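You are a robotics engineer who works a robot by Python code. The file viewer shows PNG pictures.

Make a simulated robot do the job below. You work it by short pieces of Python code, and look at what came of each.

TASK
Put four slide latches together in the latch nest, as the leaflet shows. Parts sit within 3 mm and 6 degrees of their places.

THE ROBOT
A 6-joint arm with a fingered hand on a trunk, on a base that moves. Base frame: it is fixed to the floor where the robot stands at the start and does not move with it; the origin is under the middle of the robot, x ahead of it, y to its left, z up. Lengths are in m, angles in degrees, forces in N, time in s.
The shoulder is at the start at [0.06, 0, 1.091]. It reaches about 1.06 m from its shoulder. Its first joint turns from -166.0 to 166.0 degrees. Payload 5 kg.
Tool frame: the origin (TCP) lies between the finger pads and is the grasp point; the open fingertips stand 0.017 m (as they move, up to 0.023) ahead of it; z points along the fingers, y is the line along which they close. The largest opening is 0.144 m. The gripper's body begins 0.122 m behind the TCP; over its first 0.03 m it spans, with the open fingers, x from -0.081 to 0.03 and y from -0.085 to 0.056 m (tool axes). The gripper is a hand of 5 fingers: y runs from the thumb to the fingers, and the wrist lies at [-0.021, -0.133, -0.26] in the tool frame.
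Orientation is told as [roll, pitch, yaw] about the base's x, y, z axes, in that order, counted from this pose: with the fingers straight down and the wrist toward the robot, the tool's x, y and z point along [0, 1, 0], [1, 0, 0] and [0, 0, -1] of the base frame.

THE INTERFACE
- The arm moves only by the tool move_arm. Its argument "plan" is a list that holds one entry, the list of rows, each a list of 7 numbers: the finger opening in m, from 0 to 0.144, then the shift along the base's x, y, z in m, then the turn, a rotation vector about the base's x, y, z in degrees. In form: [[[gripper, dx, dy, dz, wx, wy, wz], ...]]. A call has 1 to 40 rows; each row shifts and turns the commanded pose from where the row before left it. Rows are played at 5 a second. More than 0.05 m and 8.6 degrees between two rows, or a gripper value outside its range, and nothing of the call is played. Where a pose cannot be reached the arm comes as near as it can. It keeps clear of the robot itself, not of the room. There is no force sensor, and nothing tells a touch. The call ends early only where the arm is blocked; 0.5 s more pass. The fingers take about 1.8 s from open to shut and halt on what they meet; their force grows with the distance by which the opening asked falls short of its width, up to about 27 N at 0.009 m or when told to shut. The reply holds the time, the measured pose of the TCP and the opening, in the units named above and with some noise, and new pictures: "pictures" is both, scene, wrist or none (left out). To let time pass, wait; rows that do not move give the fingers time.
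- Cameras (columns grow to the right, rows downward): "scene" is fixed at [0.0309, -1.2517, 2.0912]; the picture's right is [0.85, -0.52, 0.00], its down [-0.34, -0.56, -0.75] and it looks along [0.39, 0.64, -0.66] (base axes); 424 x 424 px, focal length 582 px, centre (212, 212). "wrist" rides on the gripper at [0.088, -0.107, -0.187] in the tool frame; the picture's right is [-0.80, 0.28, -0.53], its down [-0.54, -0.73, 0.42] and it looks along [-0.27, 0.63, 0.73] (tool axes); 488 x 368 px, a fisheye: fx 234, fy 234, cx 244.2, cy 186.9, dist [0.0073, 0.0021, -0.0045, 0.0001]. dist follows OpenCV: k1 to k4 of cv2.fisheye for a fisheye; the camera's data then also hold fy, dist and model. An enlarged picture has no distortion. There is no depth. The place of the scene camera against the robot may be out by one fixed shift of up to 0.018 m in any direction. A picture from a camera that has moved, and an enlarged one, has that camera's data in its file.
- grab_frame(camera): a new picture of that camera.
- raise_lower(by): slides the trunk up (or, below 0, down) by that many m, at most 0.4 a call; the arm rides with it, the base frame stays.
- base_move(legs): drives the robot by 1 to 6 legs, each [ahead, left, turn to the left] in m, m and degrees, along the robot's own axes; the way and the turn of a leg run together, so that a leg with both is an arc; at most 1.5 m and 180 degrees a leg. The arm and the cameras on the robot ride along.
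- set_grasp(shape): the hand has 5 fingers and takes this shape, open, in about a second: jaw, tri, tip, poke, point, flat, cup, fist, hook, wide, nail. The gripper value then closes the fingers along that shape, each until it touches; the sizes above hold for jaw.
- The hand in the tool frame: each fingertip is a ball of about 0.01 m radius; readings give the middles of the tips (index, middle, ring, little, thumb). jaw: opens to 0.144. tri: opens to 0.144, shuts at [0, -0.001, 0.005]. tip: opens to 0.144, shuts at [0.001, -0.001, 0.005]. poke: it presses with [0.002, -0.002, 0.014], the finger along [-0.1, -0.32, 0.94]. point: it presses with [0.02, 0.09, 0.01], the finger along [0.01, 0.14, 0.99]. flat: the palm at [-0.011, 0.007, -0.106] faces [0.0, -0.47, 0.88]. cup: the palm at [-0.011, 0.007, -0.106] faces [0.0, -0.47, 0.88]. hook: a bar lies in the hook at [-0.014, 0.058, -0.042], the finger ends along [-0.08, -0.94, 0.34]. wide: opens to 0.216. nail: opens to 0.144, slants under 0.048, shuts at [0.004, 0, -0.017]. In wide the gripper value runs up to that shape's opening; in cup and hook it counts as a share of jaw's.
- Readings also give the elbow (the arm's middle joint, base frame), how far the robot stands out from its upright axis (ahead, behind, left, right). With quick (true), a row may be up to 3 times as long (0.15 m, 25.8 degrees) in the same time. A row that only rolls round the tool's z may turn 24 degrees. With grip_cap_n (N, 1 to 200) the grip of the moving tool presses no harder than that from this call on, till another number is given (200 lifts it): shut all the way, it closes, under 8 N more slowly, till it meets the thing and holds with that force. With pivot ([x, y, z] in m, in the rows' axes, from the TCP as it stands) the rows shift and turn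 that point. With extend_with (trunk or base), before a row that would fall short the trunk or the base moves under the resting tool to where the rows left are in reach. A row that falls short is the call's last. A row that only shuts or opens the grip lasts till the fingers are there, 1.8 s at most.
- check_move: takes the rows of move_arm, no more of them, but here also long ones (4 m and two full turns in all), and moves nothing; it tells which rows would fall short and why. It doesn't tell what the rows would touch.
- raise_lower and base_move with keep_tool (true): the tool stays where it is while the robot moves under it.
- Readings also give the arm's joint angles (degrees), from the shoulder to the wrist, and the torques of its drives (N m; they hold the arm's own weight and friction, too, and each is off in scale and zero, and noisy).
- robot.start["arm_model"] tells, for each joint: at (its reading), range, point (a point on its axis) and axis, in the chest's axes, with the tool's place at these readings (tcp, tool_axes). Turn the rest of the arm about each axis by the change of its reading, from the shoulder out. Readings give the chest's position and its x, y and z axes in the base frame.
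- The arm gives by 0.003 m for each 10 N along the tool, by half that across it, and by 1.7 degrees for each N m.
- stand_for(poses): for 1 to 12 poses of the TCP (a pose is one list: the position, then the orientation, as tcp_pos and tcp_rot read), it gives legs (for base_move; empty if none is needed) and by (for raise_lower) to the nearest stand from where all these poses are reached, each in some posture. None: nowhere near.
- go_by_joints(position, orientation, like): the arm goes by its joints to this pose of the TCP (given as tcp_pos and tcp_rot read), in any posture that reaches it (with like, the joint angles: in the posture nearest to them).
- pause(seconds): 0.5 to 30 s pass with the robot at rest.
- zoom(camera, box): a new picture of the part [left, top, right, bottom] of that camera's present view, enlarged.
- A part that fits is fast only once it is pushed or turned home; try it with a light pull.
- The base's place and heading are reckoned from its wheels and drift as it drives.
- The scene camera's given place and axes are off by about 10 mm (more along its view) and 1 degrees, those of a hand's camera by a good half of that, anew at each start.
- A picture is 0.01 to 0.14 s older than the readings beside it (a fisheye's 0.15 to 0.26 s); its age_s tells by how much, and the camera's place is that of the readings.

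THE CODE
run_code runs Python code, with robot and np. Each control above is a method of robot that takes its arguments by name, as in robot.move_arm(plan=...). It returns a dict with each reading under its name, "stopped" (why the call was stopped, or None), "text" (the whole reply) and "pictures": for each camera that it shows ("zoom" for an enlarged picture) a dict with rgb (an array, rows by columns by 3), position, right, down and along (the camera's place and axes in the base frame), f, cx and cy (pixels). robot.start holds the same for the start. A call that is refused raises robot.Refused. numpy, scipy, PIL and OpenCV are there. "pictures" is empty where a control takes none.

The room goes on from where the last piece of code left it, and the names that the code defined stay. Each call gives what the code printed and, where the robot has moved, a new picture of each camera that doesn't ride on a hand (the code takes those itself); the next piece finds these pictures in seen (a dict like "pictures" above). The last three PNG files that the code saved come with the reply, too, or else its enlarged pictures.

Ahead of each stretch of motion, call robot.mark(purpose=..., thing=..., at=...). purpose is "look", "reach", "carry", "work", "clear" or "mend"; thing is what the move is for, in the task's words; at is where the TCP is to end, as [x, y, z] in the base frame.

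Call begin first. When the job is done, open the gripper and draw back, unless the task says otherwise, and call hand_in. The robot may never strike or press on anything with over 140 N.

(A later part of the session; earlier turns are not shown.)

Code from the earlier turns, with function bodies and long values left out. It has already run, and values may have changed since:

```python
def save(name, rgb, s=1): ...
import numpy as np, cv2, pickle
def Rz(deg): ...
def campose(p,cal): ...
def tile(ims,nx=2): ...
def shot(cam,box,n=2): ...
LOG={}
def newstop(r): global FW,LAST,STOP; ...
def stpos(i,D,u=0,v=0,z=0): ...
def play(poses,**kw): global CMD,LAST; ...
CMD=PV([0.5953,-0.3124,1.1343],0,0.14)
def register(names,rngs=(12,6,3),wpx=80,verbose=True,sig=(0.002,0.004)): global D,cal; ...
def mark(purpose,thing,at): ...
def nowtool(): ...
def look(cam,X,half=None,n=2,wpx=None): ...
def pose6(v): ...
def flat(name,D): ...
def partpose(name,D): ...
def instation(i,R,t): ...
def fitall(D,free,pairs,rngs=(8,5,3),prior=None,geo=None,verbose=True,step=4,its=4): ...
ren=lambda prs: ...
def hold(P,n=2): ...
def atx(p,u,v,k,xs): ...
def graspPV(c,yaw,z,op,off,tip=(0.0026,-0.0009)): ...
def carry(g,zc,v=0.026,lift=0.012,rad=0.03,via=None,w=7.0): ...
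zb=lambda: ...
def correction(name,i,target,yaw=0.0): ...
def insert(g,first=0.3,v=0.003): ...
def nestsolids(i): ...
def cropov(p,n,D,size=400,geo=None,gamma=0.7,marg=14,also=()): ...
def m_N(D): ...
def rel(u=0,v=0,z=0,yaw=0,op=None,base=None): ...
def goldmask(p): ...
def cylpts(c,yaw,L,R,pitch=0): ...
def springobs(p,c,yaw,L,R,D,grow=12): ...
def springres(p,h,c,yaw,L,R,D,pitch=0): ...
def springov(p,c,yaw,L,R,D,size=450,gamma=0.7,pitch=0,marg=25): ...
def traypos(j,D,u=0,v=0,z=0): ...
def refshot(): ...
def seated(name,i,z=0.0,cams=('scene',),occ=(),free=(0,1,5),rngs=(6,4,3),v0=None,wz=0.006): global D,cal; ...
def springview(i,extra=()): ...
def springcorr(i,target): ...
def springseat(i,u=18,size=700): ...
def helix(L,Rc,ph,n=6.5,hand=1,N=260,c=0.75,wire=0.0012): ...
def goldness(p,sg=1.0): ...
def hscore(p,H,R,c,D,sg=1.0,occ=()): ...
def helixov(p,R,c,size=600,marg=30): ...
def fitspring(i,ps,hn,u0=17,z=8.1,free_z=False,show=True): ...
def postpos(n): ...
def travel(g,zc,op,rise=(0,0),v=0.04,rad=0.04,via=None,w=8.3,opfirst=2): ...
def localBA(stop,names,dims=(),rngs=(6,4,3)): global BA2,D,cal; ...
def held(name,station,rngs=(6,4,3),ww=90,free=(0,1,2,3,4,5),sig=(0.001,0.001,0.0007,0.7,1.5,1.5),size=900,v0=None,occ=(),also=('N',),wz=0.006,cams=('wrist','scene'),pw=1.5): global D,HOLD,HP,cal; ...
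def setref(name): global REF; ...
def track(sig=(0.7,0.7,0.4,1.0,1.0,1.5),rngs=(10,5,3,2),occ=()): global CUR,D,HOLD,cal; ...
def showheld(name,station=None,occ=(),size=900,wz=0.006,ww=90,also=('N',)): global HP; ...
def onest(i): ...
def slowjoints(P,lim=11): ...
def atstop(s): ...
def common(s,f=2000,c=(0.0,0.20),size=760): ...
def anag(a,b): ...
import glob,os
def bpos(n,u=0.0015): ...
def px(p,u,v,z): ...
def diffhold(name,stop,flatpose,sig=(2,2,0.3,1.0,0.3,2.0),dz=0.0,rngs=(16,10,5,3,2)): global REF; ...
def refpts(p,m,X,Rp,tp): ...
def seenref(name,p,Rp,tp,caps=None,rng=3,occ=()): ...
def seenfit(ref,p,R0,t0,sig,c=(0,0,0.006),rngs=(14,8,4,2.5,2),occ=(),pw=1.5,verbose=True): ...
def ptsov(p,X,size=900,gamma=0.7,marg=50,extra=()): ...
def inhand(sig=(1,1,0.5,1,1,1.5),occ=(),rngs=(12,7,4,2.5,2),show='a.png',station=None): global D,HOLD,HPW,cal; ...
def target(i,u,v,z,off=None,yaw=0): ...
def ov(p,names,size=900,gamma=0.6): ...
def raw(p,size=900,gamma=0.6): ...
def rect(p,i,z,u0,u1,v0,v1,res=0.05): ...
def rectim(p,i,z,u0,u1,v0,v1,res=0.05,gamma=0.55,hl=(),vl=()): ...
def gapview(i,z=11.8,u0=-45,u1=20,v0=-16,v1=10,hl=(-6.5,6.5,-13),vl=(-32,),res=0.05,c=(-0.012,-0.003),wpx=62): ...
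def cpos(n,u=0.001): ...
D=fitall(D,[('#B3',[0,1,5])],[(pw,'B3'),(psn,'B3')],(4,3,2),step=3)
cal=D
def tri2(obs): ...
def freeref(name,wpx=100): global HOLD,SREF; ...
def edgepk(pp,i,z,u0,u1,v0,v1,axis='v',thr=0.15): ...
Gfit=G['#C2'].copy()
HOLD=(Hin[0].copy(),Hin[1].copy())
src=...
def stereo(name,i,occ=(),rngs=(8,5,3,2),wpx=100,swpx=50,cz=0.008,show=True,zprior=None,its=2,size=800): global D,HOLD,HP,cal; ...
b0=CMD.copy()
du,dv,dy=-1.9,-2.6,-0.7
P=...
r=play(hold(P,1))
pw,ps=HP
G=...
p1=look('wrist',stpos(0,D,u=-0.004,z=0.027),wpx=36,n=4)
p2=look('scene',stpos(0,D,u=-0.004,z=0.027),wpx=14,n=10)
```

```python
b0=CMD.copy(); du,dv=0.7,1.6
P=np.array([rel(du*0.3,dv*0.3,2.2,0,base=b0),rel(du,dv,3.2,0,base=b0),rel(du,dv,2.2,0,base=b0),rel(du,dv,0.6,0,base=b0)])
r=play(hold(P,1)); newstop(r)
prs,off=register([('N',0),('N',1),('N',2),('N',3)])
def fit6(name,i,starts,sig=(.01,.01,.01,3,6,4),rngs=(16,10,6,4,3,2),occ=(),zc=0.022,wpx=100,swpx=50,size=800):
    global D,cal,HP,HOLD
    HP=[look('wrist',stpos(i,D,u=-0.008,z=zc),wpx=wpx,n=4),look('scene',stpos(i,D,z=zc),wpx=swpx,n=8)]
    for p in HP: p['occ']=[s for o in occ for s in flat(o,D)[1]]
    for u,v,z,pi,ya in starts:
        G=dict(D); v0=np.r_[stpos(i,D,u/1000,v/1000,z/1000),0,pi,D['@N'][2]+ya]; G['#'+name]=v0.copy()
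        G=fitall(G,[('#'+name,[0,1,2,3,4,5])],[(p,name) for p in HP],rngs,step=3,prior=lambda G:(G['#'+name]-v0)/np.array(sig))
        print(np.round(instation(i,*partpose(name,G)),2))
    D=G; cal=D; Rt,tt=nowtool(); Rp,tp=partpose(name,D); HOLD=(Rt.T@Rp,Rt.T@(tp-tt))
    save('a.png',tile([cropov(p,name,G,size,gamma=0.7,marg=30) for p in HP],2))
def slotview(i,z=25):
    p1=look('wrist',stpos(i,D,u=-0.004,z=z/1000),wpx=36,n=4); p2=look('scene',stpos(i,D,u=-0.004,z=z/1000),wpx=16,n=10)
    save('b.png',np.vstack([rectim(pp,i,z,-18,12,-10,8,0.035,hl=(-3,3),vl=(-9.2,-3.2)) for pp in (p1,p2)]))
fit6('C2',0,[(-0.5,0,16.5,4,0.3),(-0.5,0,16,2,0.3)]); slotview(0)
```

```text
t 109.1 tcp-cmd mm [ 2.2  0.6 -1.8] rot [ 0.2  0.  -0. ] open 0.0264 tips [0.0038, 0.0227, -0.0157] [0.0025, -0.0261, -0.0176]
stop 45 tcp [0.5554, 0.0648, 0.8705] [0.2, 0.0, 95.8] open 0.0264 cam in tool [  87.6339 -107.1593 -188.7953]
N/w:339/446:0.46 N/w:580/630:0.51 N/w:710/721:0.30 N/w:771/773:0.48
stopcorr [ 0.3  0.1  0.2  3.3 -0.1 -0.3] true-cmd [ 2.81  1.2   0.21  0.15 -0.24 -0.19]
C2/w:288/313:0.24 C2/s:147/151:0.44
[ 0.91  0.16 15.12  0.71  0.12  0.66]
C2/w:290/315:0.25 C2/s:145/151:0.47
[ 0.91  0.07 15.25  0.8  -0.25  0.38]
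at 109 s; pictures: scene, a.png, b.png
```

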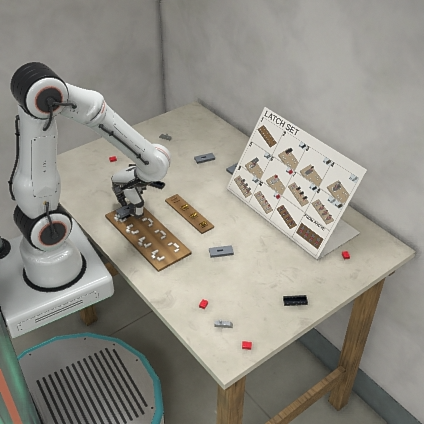

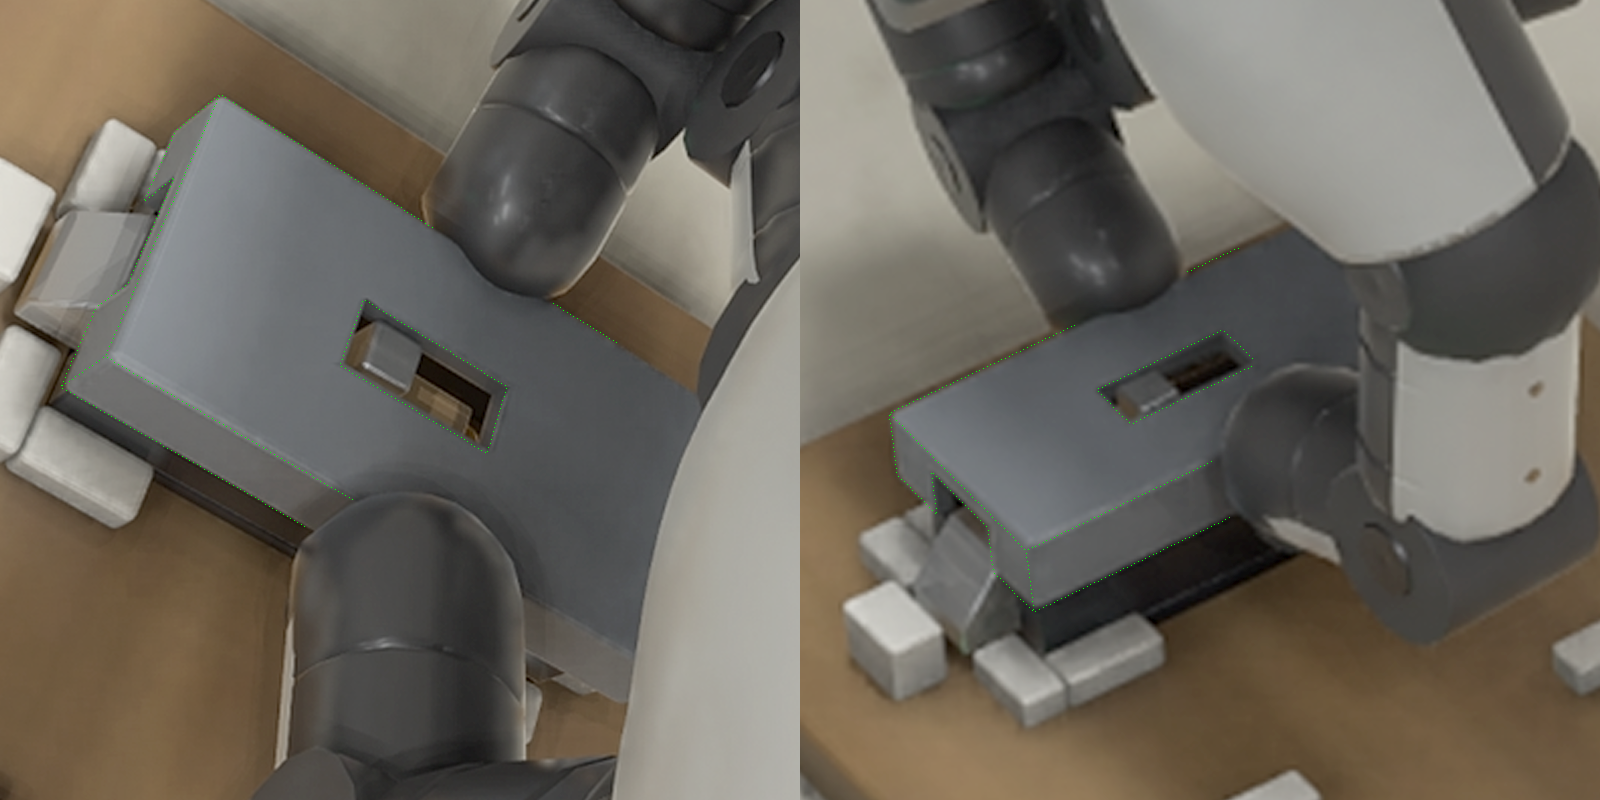

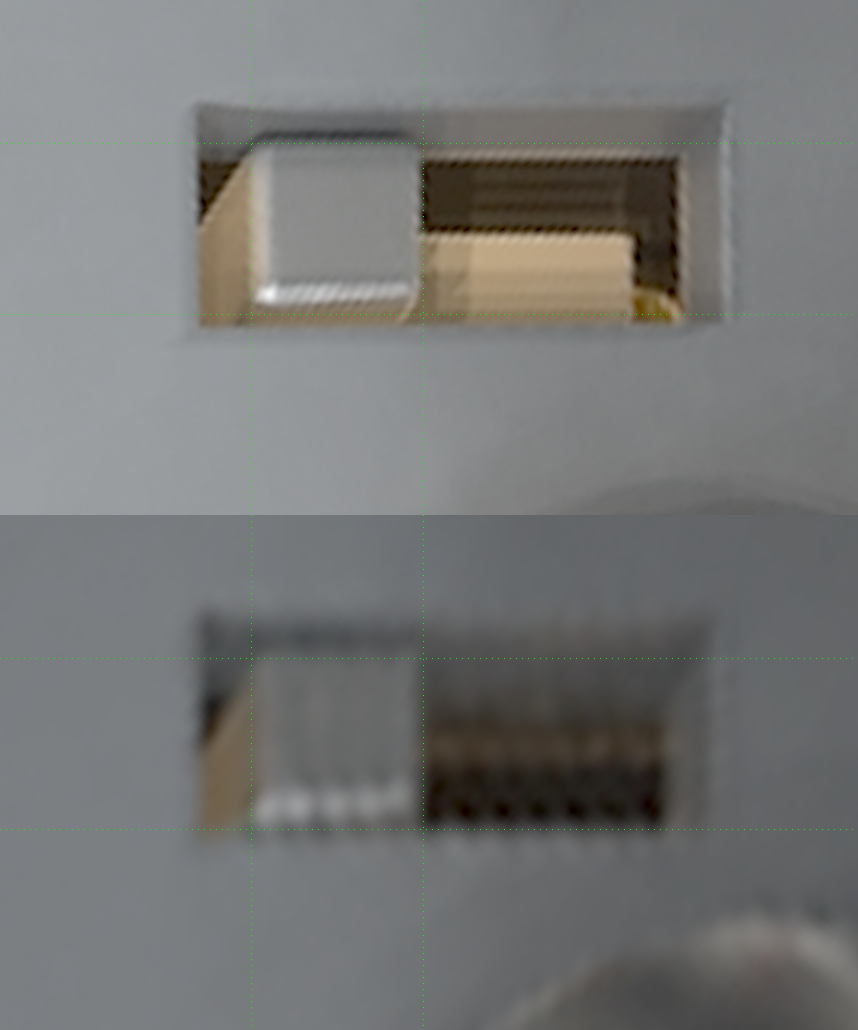

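```python
b0=CMD.copy(); du,dv,dy=-0.6,-0.05,0.15
P=np.array([rel(du,dv,-z,dy,base=b0) for z in (1.2,3,4.8,6.4,8.0)])
r=play(hold(P,1)); newstop(r); print(r['joint torques'])
prs,off=register([('N',0),('N',1),('N',2),('N',3)])
fit6('C2',0,[(0.4,0,8,0,0.6),(0.4,0,11,0,0.6)],zc=0.015)
```

```text
t 110.5 tcp-cmd mm [1.2 3.  1.8] rot [ 0.1 -0.2 -0.6] open 0.0278 tips [0.0035, 0.0213, -0.0167] [0.0022, -0.026, -0.0188]
stop 46 tcp [0.5538, 0.0671, 0.8661] [0.1, -0.2, 95.4] open 0.0278 cam in tool [  86.3243 -108.9359 -188.431 ]
[0.94, -12.15, -0.16, -8.47, 0.52, 0.6, -0.25]
N/w:328/438:0.47 N/w:569/630:0.43 N/w:686/692:0.24 N/w:743/744:0.37
stopcorr [ 0.7  0.6 -0.2 -3.5  1.4  2.4] true-cmd [ 2.47  2.09  2.37  0.28 -0.27 -0.5 ]
C2/w:245/339:0.26 C2/s:113/173:0.73
[-0.09  2.51 11.29 26.19 -2.95 -0.39]
C2/w:282/310:0.46 C2/s:139/152:0.38
[-0.41  0.15 12.24  0.02  0.51  0.83]
at 110 s; pictures: scene, a.png
```

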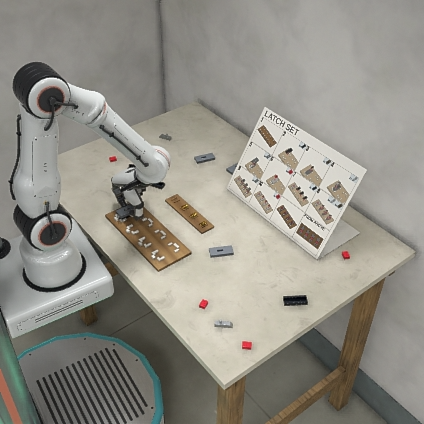

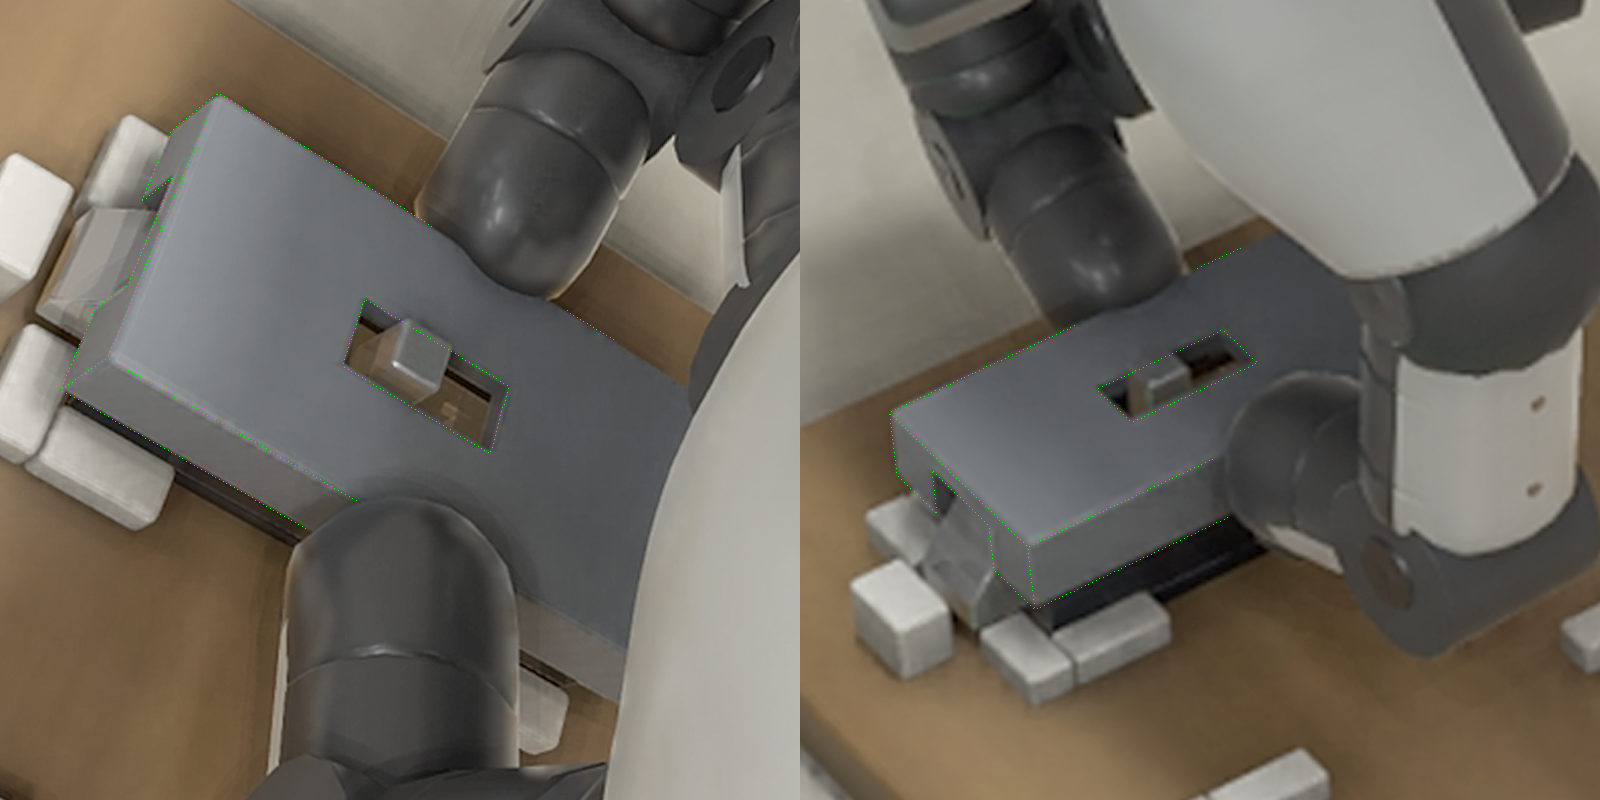

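```python
for s in range(36,47): print(s,LOG[s]['r']['joint torques'],LOG[s]['r']['tcp_pos'],np.round(LOG[s]['cmd'][:3],4))
pw=look('wrist',stpos(0,D,u=-0.012,v=-0.008,z=0.012),wpx=95,n=4); ps=look('scene',stpos(0,D,u=-0.012,z=0.012),wpx=36,n=10)
save('a.png',np.vstack([rectim(pp,0,11.8,-46,38,-26,24,0.06,hl=(-16,-13,13,16),vl=(-35,-31.5,32.5,35)) for pp in (pw,ps)]))
z=11.8
for nm,pp in (('w',pw),('s',ps)):
    print(nm,'near bottom',edgepk(pp,0,z,-33,-25,-20,-11),edgepk(pp,0,z,-20,-12,-20,-11),edgepk(pp,0,z,20,27,-20,-11))
    print(nm,'far top',edgepk(pp,0,z+10.2,-33,-25,12,20),edgepk(pp,0,z+10.2,12,20,12,20))
    print(nm,'slot v',edgepk(pp,0,z+10.2,1,4,-7,8)); print(nm,'slot u',edgepk(pp,0,z+10.2,-16,11,-3,-2,'u'))
    print(nm,'front bottom',edgepk(pp,0,z,-39,-32,-14,-9,'u'))
```

```text
36 [1.34, -13.65, -0.34, -10.74, 1.47, 1.72, -0.09] [0.5402, 0.0648, 0.8742] [0.5396 0.0642 0.8752]
37 [0.94, -11.96, -0.05, -9.14, 0.92, 1.0, -0.22] [0.5388, 0.0648, 0.8695] [0.5385 0.0636 0.8679]
38 [1.37, -13.22, -0.13, -9.76, 0.83, 1.31, -0.17] [0.5384, 0.0642, 0.8681] [0.5386 0.0629 0.8676]
39 [0.65, -13.7, -0.07, -10.15, 1.18, 1.66, -0.06] [0.5396, 0.0636, 0.8672] [0.5386 0.0629 0.8676]
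40 [0.53, -14.99, -0.07, -11.04, 1.19, 1.45, -0.1] [0.5249, 0.1751, 0.8601] [0.5247 0.1742 0.8617]
41 [1.2, -15.11, -0.15, -9.59, 0.91, 1.25, -0.2] [0.5255, 0.1755, 0.845] [0.5246 0.174  0.8459]
42 [0.96, -16.28, -0.32, -10.86, 1.09, 1.65, -0.05] [0.5257, 0.1758, 0.845] [0.5246 0.174  0.8459]
43 [1.14, -14.53, 0.02, -10.7, 1.45, 1.84, -0.1] [0.5556, 0.067, 0.8741] [0.5543 0.0653 0.8755]
44 [0.68, -13.74, -0.07, -9.36, 0.76, 1.32, -0.09] [0.5535, 0.0643, 0.8721] [0.5527 0.0625 0.8717]
45 [1.22, -15.28, -0.2, -10.67, 1.38, 1.85, -0.12] [0.5554, 0.0648, 0.8705] [0.5532 0.0642 0.8723]
46 [0.94, -12.15, -0.16, -8.47, 0.52, 0.6, -0.25] [0.5538, 0.0671, 0.8661] [0.5526 0.0641 0.8643]
w near bottom [(-15.75, 0.95), (-17.0, 1.14)] [(-15.65, 0.79), (-16.85, 0.17), (-17.2, 0.21), (-17.9, 0.17), (-18.4, 0.49)] [(-15.4, 0.68), (-16.3, 0.17), (-16.65, 0.36), (-17.05, 0.92)]
w far top [(16.25, 0.67)] [(18.5, 0.04), (17.3, 0.05), (16.5, 0.27)]
w slot v [(4.3, 0.2), (2.5, 0.87), (1.6, 0.94), (1.1, 0.15), (-3.2, 0.19)]
w slot u [(-12.25, 0.66), (-11.75, 0.31), (-9.45, 0.1), (-2.85, 0.19), (-0.55, 0.12), (0.5, 0.13), (1.35, 0.26), (4.4, 0.11), (4.8, 0.15), (5.95, 0.27)]
w front bottom [(-38.45, 0.05), (-37.6, 0.19), (-36.0, 0.08), (-34.9, 0.32)]
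s near bottom [(-15.2, 0.35), (-19.65, 0.09)] [(-15.2, 0.38), (-16.15, 0.06)] [(-11.35, 0.03)]
s far top [(16.6, 0.26)] [(19.45, 0.02), (16.7, 0.09)]
s slot v [(4.7, 0.13), (1.8, 0.08), (0.75, 0.09), (-1.15, 0.29), (-2.65, 0.14)]
s slot u [(-12.2, 0.28), (-11.4, 0.13), (-9.15, 0.05), (-8.05, 0.06), (-3.55, 0.05), (-2.85, 0.14), (-2.1, 0.08), (-1.45, 0.06), (-0.75, 0.06), (-0.1, 0.08), (0.6, 0.06), (1.8, 0.06), (3.0, 0.05), (5.85, 0.11)]
s front bottom [(-38.7, 0.08), (-35.35, 0.04), (-34.6, 0.24)]
at 110 s; pictures: a.png
```

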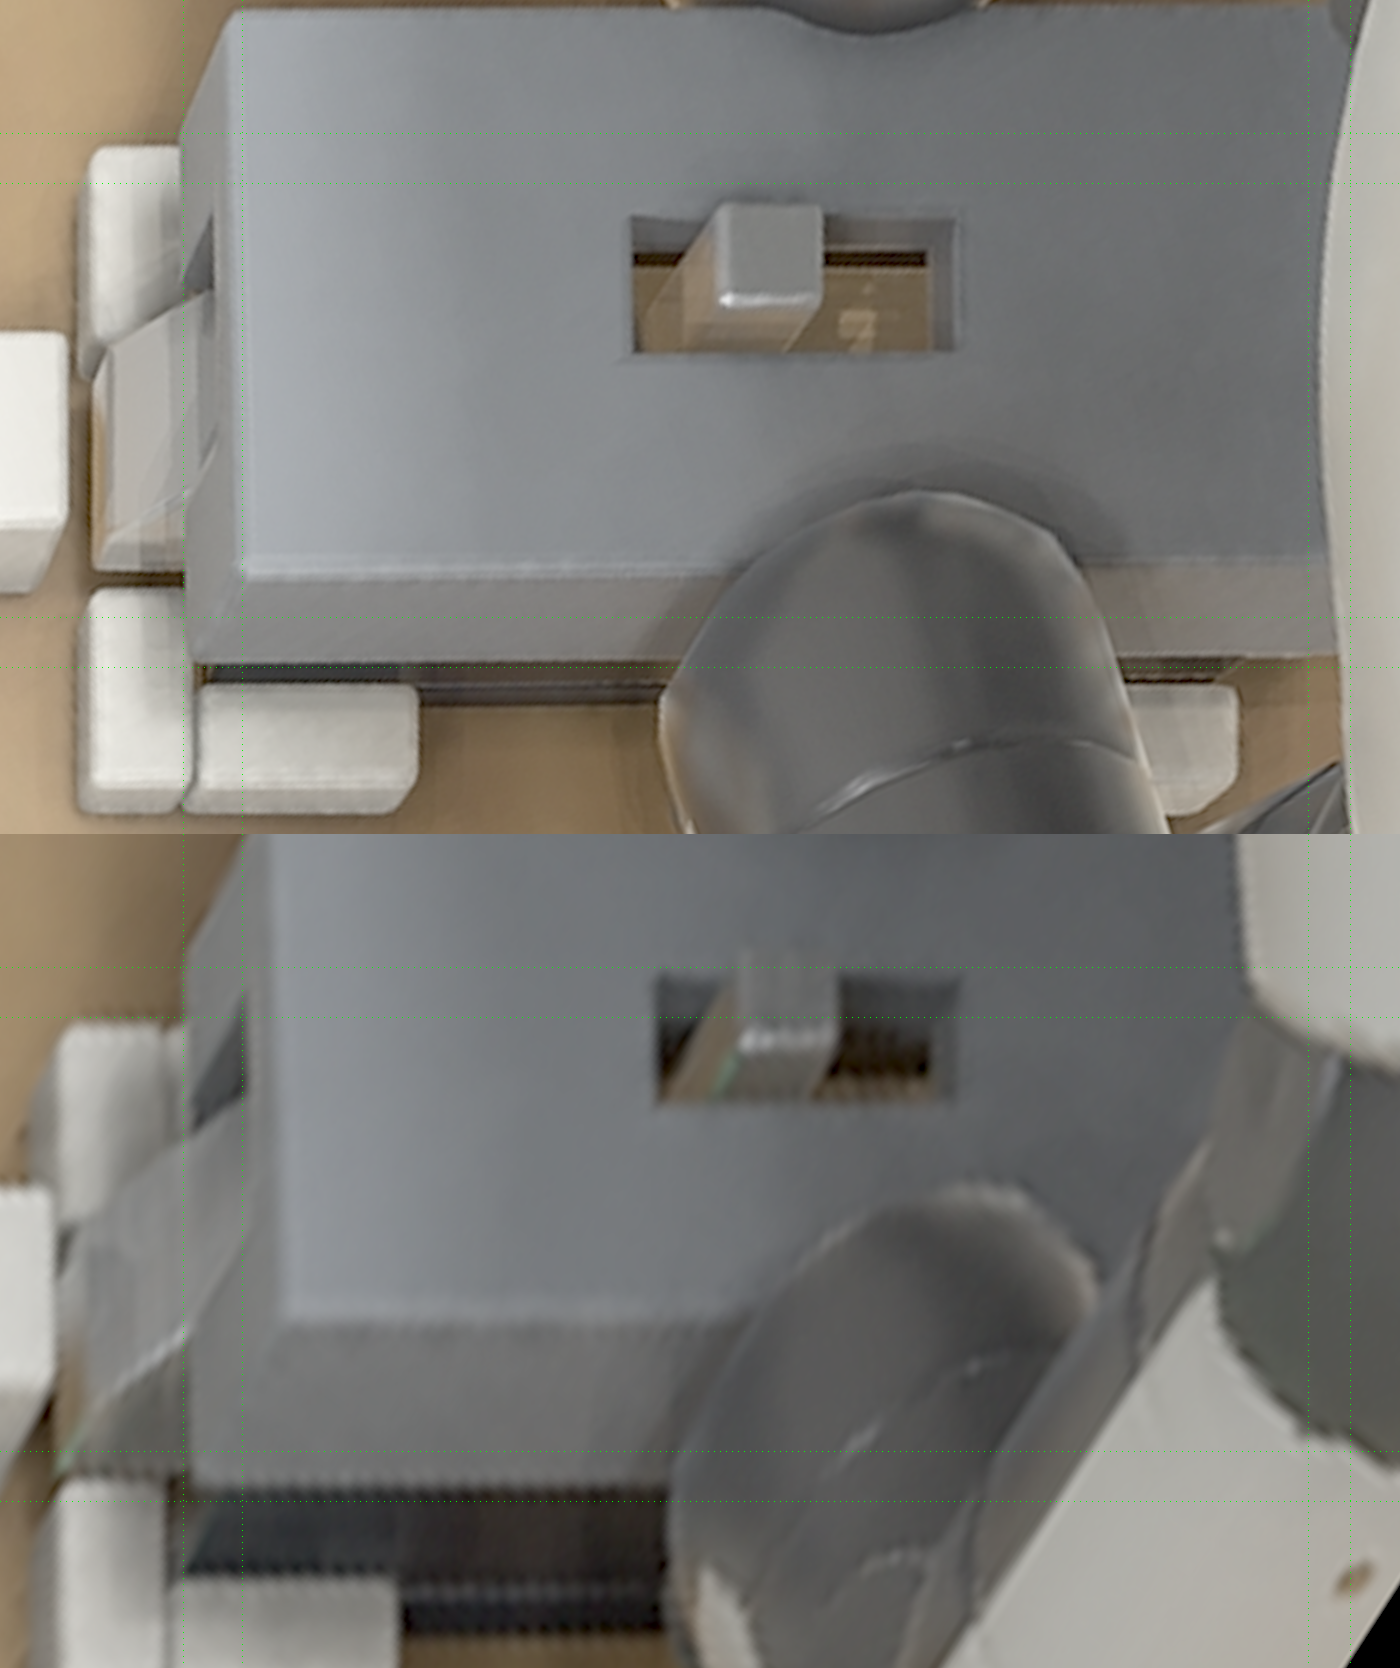

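```python
b0=CMD.copy(); du,dv,dy=0.5,-0.4,0.3
P=np.array([rel(du*0.4,dv*0.4,3.0,dy*0.5,base=b0),rel(du,dv,4.4,dy,base=b0),rel(du,dv,3.2,dy,base=b0),rel(du,dv-0.1,1.6,dy,base=b0),rel(du,dv-0.3,0,dy,base=b0)])
r=play(hold(P,1)); newstop(r); print(r['joint torques'])
prs,off=register([('N',0),('N',1),('N',2),('N',3)])
def coverview(i,z=11.8,save_=True):
    pw=look('wrist',stpos(i,D,u=-0.012,v=-0.008,z=0.012),wpx=95,n=4); ps=look('scene',stpos(i,D,u=-0.012,z=0.012),wpx=36,n=10)
    save('a.png',np.vstack([rectim(pp,i,z,-46,38,-26,26,0.08,hl=(-16,-13,13,16),vl=(-35,-31.5,32.5,35)) for pp in (pw,ps)]))
    for nm,pp in (('w',pw),('s',ps)):
        print(nm,'near bottom',edgepk(pp,i,z,-33,-25,-22,-11,thr=0.3),edgepk(pp,i,z,20,27,-22,-11,thr=0.3))
        print(nm,'far top',edgepk(pp,i,z+10.2,-33,-25,9,20,thr=0.3),edgepk(pp,i,z+10.2,12,20,9,20,thr=0.3))
        print(nm,'front bottom',edgepk(pp,i,z,-39,-32,-14,-9,'u',thr=0.3),'slot u',edgepk(pp,i,z+10.2,-16,11,-3,-2,'u',thr=0.35))
    return pw,ps
pw,ps=coverview(0)
```

```text
t 111.9 tcp-cmd mm [1.6 2.4 1.7] rot [-0.3 -0.1 -0.5] open 0.0275 tips [0.0035, 0.0213, -0.0167] [0.0037, -0.0262, -0.0194]
stop 47 tcp [0.5548, 0.0658, 0.866] [-0.3, -0.1, 95.8] open 0.0275 cam in tool [  86.099  -107.9254 -188.642 ]
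[1.67, -12.5, -0.13, -8.04, 0.36, 0.77, -0.21]
N/w:333/439:0.49 N/w:570/635:0.49 N/w:700/702:0.29 N/w:750/752:0.37
stopcorr [ 0.3  0.7  0.1 -1.8 -0.2  1.9] true-cmd [ 2.67  2.45  2.71 -0.16 -0.1  -0.36]
w near bottom [(-15.95, 1.01), (-17.05, 1.07)] [(-16.2, 0.66), (-17.0, 0.74)]
w far top [(16.05, 0.69)] [(15.8, 0.3)]
w front bottom [(-37.6, 0.22), (-34.95, 0.3)] slot u [(-12.2, 0.65), (-2.55, 0.24), (-0.4, 0.27), (1.55, 0.36), (6.05, 0.26)]
s near bottom [(-15.55, 0.37), (-20.55, 0.48)] [(-11.3, 0.04)]
s far top [(16.3, 0.25)] [(15.9, 0.1)]
s front bottom [(-38.7, 0.08), (-34.65, 0.21)] slot u [(-12.15, 0.35), (-11.25, 0.15), (-7.8, 0.12), (-2.3, 0.14)]
at 112 s; pictures: scene, a.png
```

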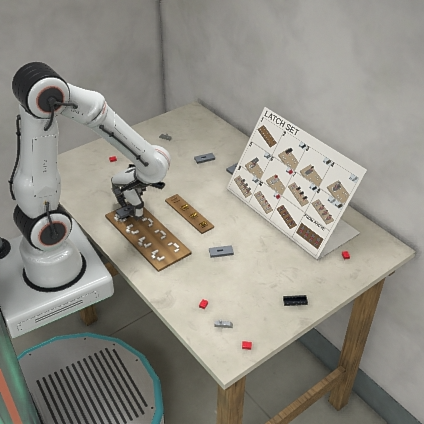

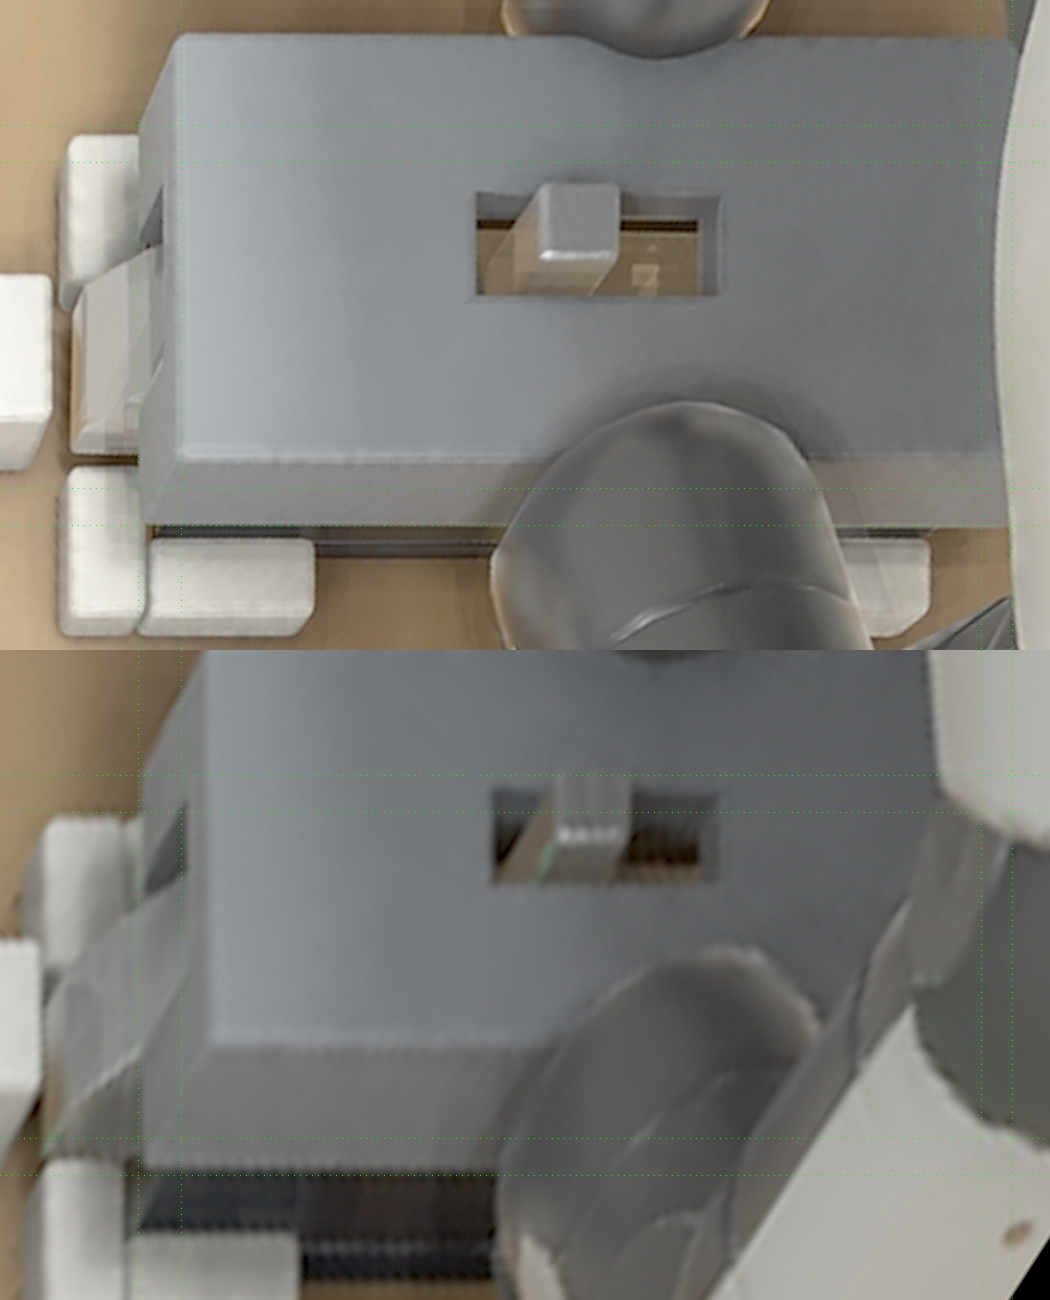

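```python
mark('work','cover',rel(0,0,-4))
b0=CMD.copy()
P=np.array([rel(0,-0.1*k,-z,0,base=b0) for k,z in enumerate((1.0,2.5,4.0,5.5),1)])
r=play(hold(P,1),grip_cap_n=20); newstop(r); print(r['joint torques'])
prs,off=register([('N',0),('N',1),('N',2),('N',3)])
pw,ps=coverview(0)
```

```text
t 113.0 tcp-cmd mm [1.5 2.5 6.4] rot [-0.1 -0.4 -0.4] open 0.0287 tips [0.0039, 0.0213, -0.0175] [0.0029, -0.0254, -0.0185]
stop 48 tcp [0.5547, 0.0655, 0.8652] [-0.1, -0.4, 95.9] open 0.0287 cam in tool [  86.2546 -107.8745 -187.3085]
[1.54, -9.49, -0.25, -7.24, -0.46, -1.11, -0.45]
N/w:328/434:0.46 N/w:561/622:0.41 N/w:678/684:0.31 N/w:736/747:0.21
stopcorr [ 0.   1.4  0.8 -2.7 -1.7  2.1] true-cmd [ 2.51  2.76  6.55 -0.   -0.28 -0.38]
w near bottom [(-15.9, 0.99), (-17.05, 1.05)] [(-16.55, 0.77), (-17.15, 0.9)]
w far top [(16.0, 0.65)] [(15.35, 0.28)]
w front bottom [(-37.7, 0.2), (-35.0, 0.3)] slot u [(-12.3, 0.55), (-2.55, 0.21), (-0.5, 0.3), (1.4, 0.35), (5.85, 0.25)]
s near bottom [(-15.4, 0.36), (-20.6, 0.47)] [(-11.4, 0.03), (-12.1, 0.04)]
s far top [(16.3, 0.26)] [(15.65, 0.09)]
s front bottom [(-38.75, 0.08), (-34.6, 0.21)] slot u [(-12.05, 0.32), (-11.05, 0.13), (-2.35, 0.17), (5.9, 0.13)]
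at 113 s; pictures: scene, a.png
```

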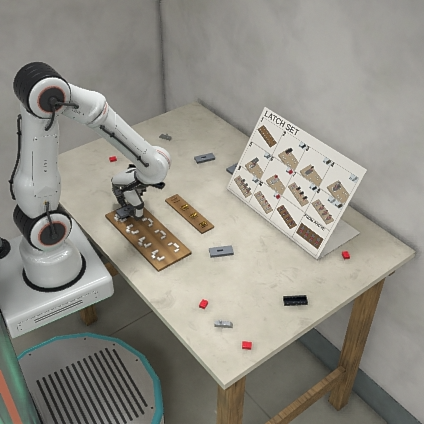

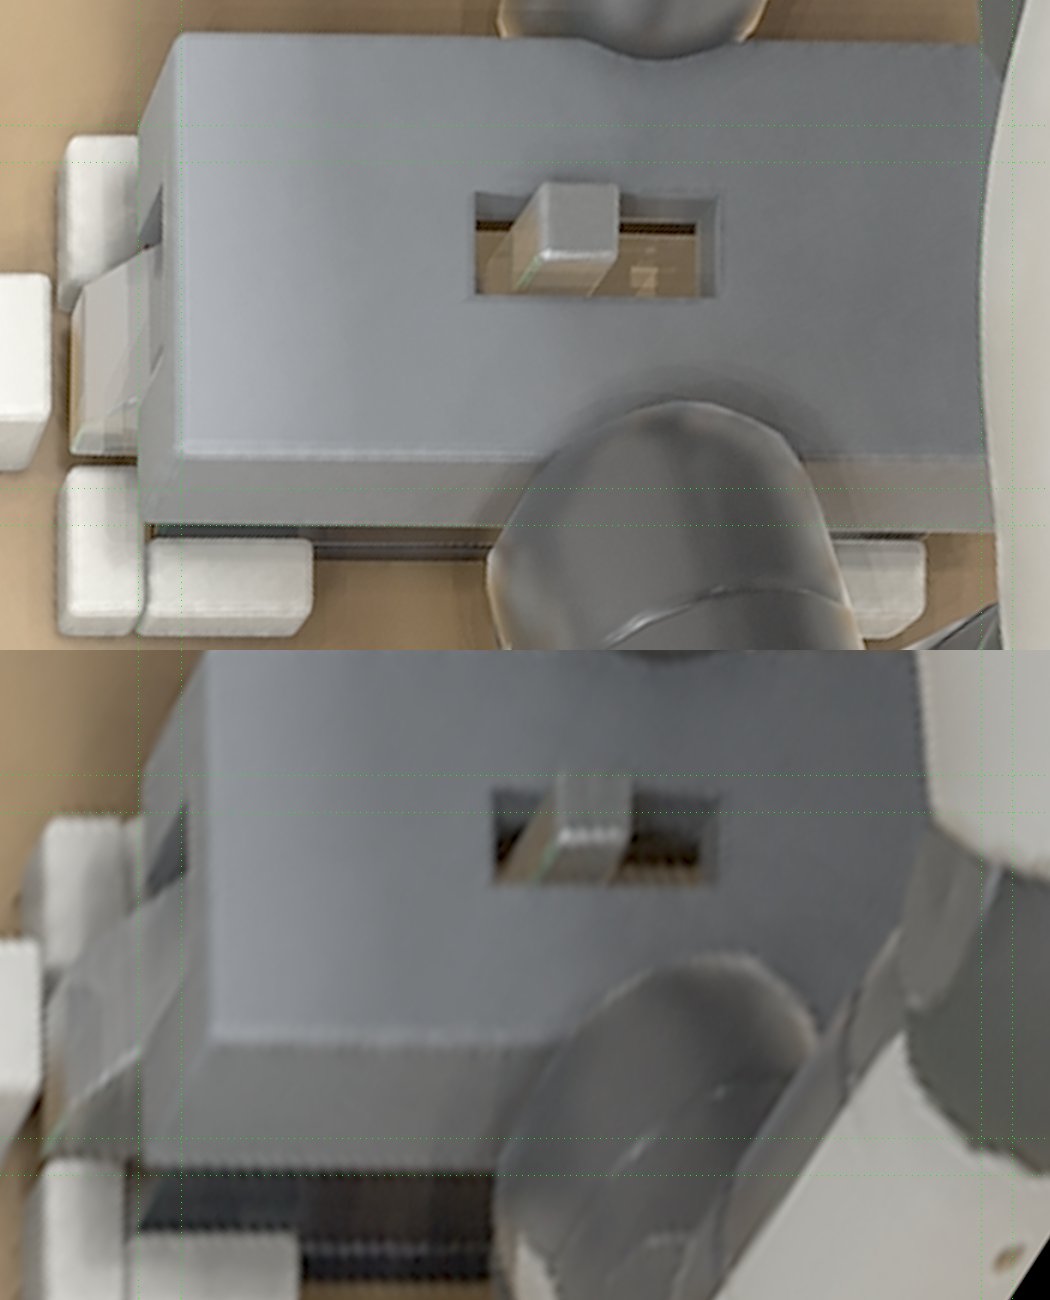

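```python
print(sorted(glob.glob('*.png'))[:80], glob.glob('*.pkl'))
p=shot('scene',[225,100,375,265],2); print(p['rgb'].shape)
ims=[]
for box in ([320,176,356,212],[243,162,279,198],[272,200,308,236],[294,215,330,251]):
    q=shot('scene',box,8); ims.append(raw(q,800,0.9))
save('a.png',tile(ims,2))
```

```text
['a.png', 'b.png', 'c.png', 'leaf.png', 's.png', 'w.png'] []
(424, 424, 3)
at 113 s; pictures: a.png
```

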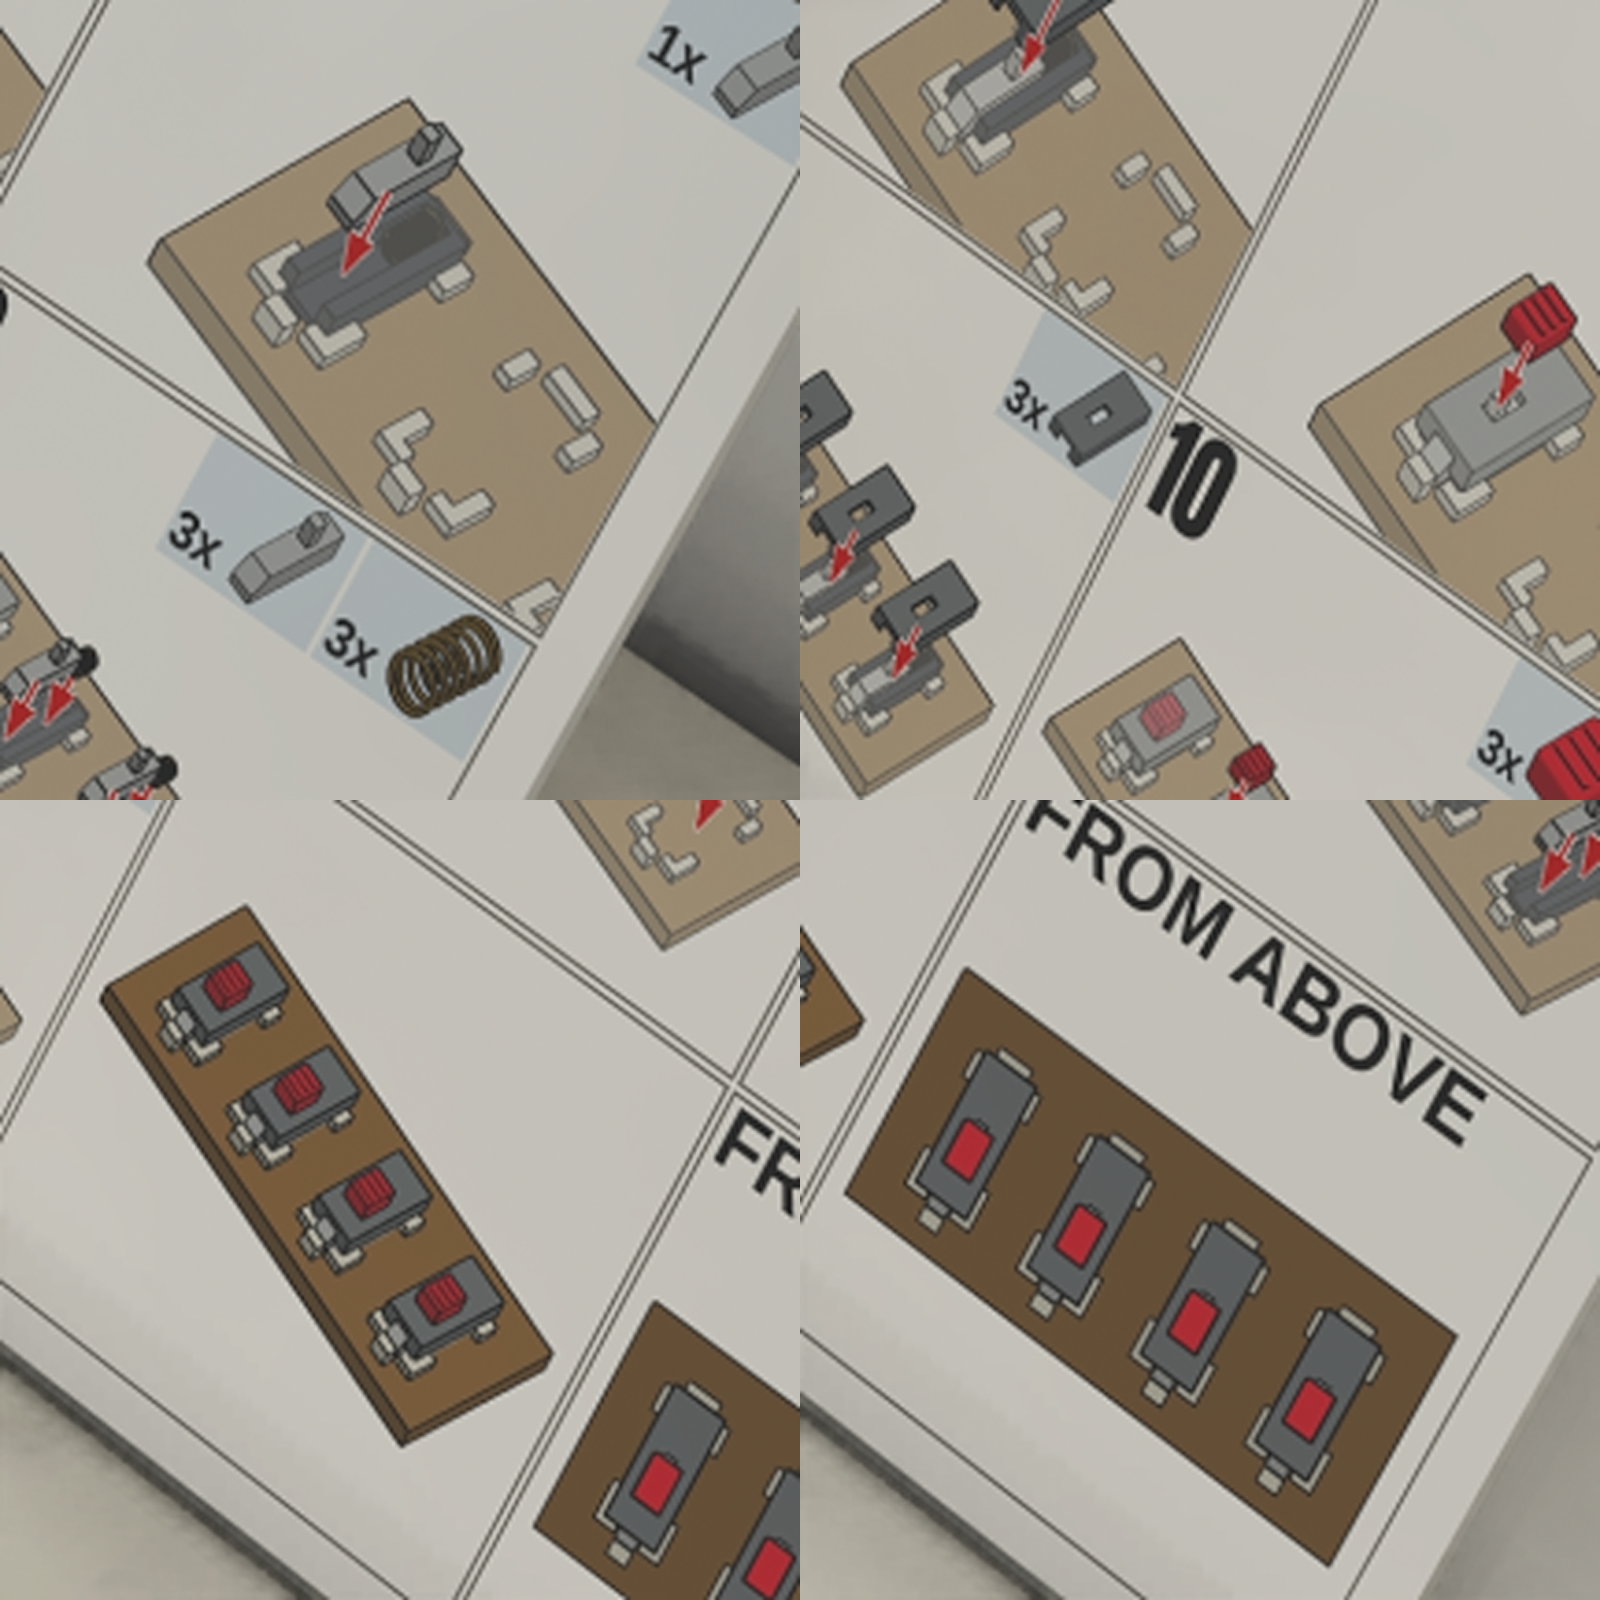

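```python
q=shot('scene',[263,168,289,194],24); LQ=q
im=raw(q,1300,0.9); save('a.png',im); print(q['rgb'].shape,q['f'])
```

```text
(424, 424, 3) 9319.4
at 113 s; pictures: a.png
```

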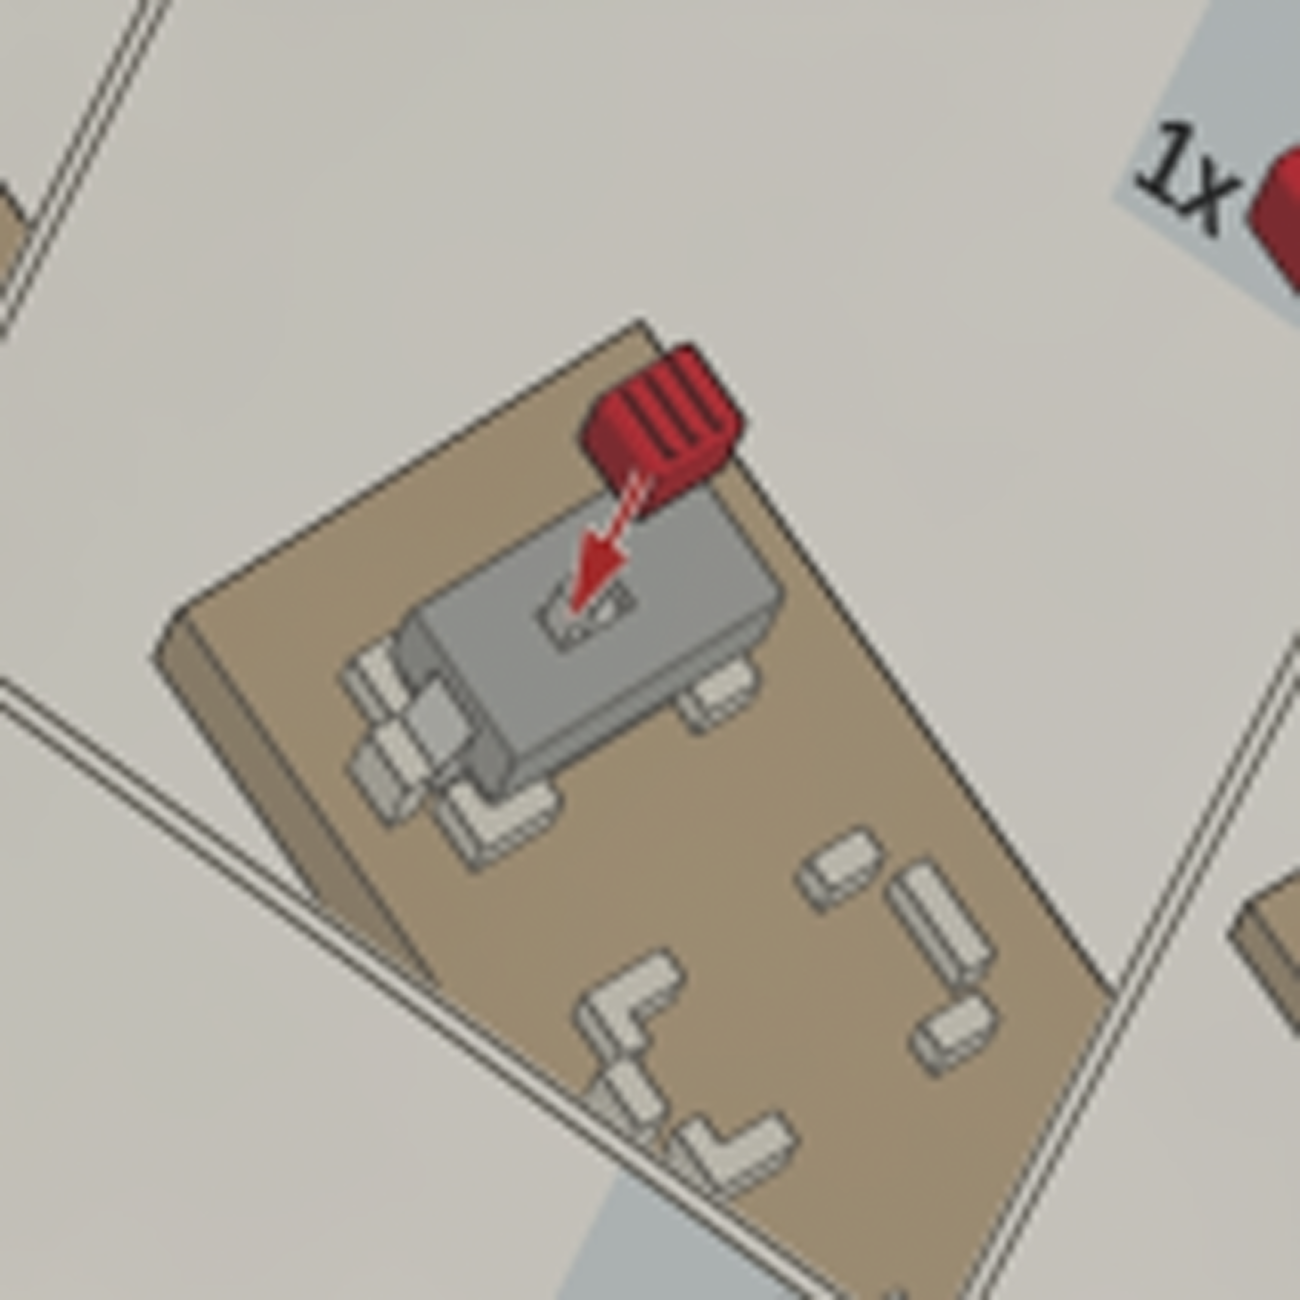

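```python
b0=CMD.copy()
P=np.array([rel(0,0,-z,0.1*k,base=b0) for k,z in enumerate((1.5,3.0,4.5,5.5),1)])
r=play(hold(P,1),grip_cap_n=27); newstop(r); print(r['joint torques'])
prs,off=register([('N',0),('N',1),('N',2),('N',3)])
pw,ps=coverview(0)
```

```text
t 114.5 tcp-cmd mm [1.7 3.4 6.9] rot [ 0.   0.  -0.3] open 0.0293 tips [0.0044, 0.0209, -0.02] [0.0043, -0.0255, -0.0211]
stop 49 tcp [0.5549, 0.0664, 0.8602] [0.0, 0.0, 96.4] open 0.0293 cam in tool [  86.8027 -109.1041 -188.5   ]
[1.43, -9.32, -0.12, -6.01, -0.5, -0.75, -0.5]
N/w:317/426:0.51 N/w:576/635:0.41 N/w:683/684:0.28 N/w:717/746:0.23
stopcorr [ 0.7  0.6  0.4 -0.5  3.8 -1.3] true-cmd [ 2.96  2.31  8.42  0.15 -0.18 -0.42]
w near bottom [(-15.85, 0.93), (-17.15, 1.05)] [(-16.3, 0.83), (-17.2, 0.96)]
w far top [(16.15, 0.67)] [(15.65, 0.27)]
w front bottom [(-37.6, 0.22), (-34.95, 0.35)] slot u [(-12.2, 0.54), (-11.45, 0.2), (-2.5, 0.2), (-0.4, 0.29), (1.6, 0.4), (6.05, 0.26)]
s near bottom [(-15.45, 0.36), (-20.6, 0.48)] [(-11.4, 0.07), (-12.85, 0.09), (-14.45, 0.08)]
s far top [(16.35, 0.27)] [(15.9, 0.09)]
s front bottom [(-38.7, 0.08), (-34.65, 0.21)] slot u [(-12.2, 0.34), (-2.4, 0.16), (-1.55, 0.13), (2.45, 0.13), (3.25, 0.12)]
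at 115 s; pictures: scene, a.png
```

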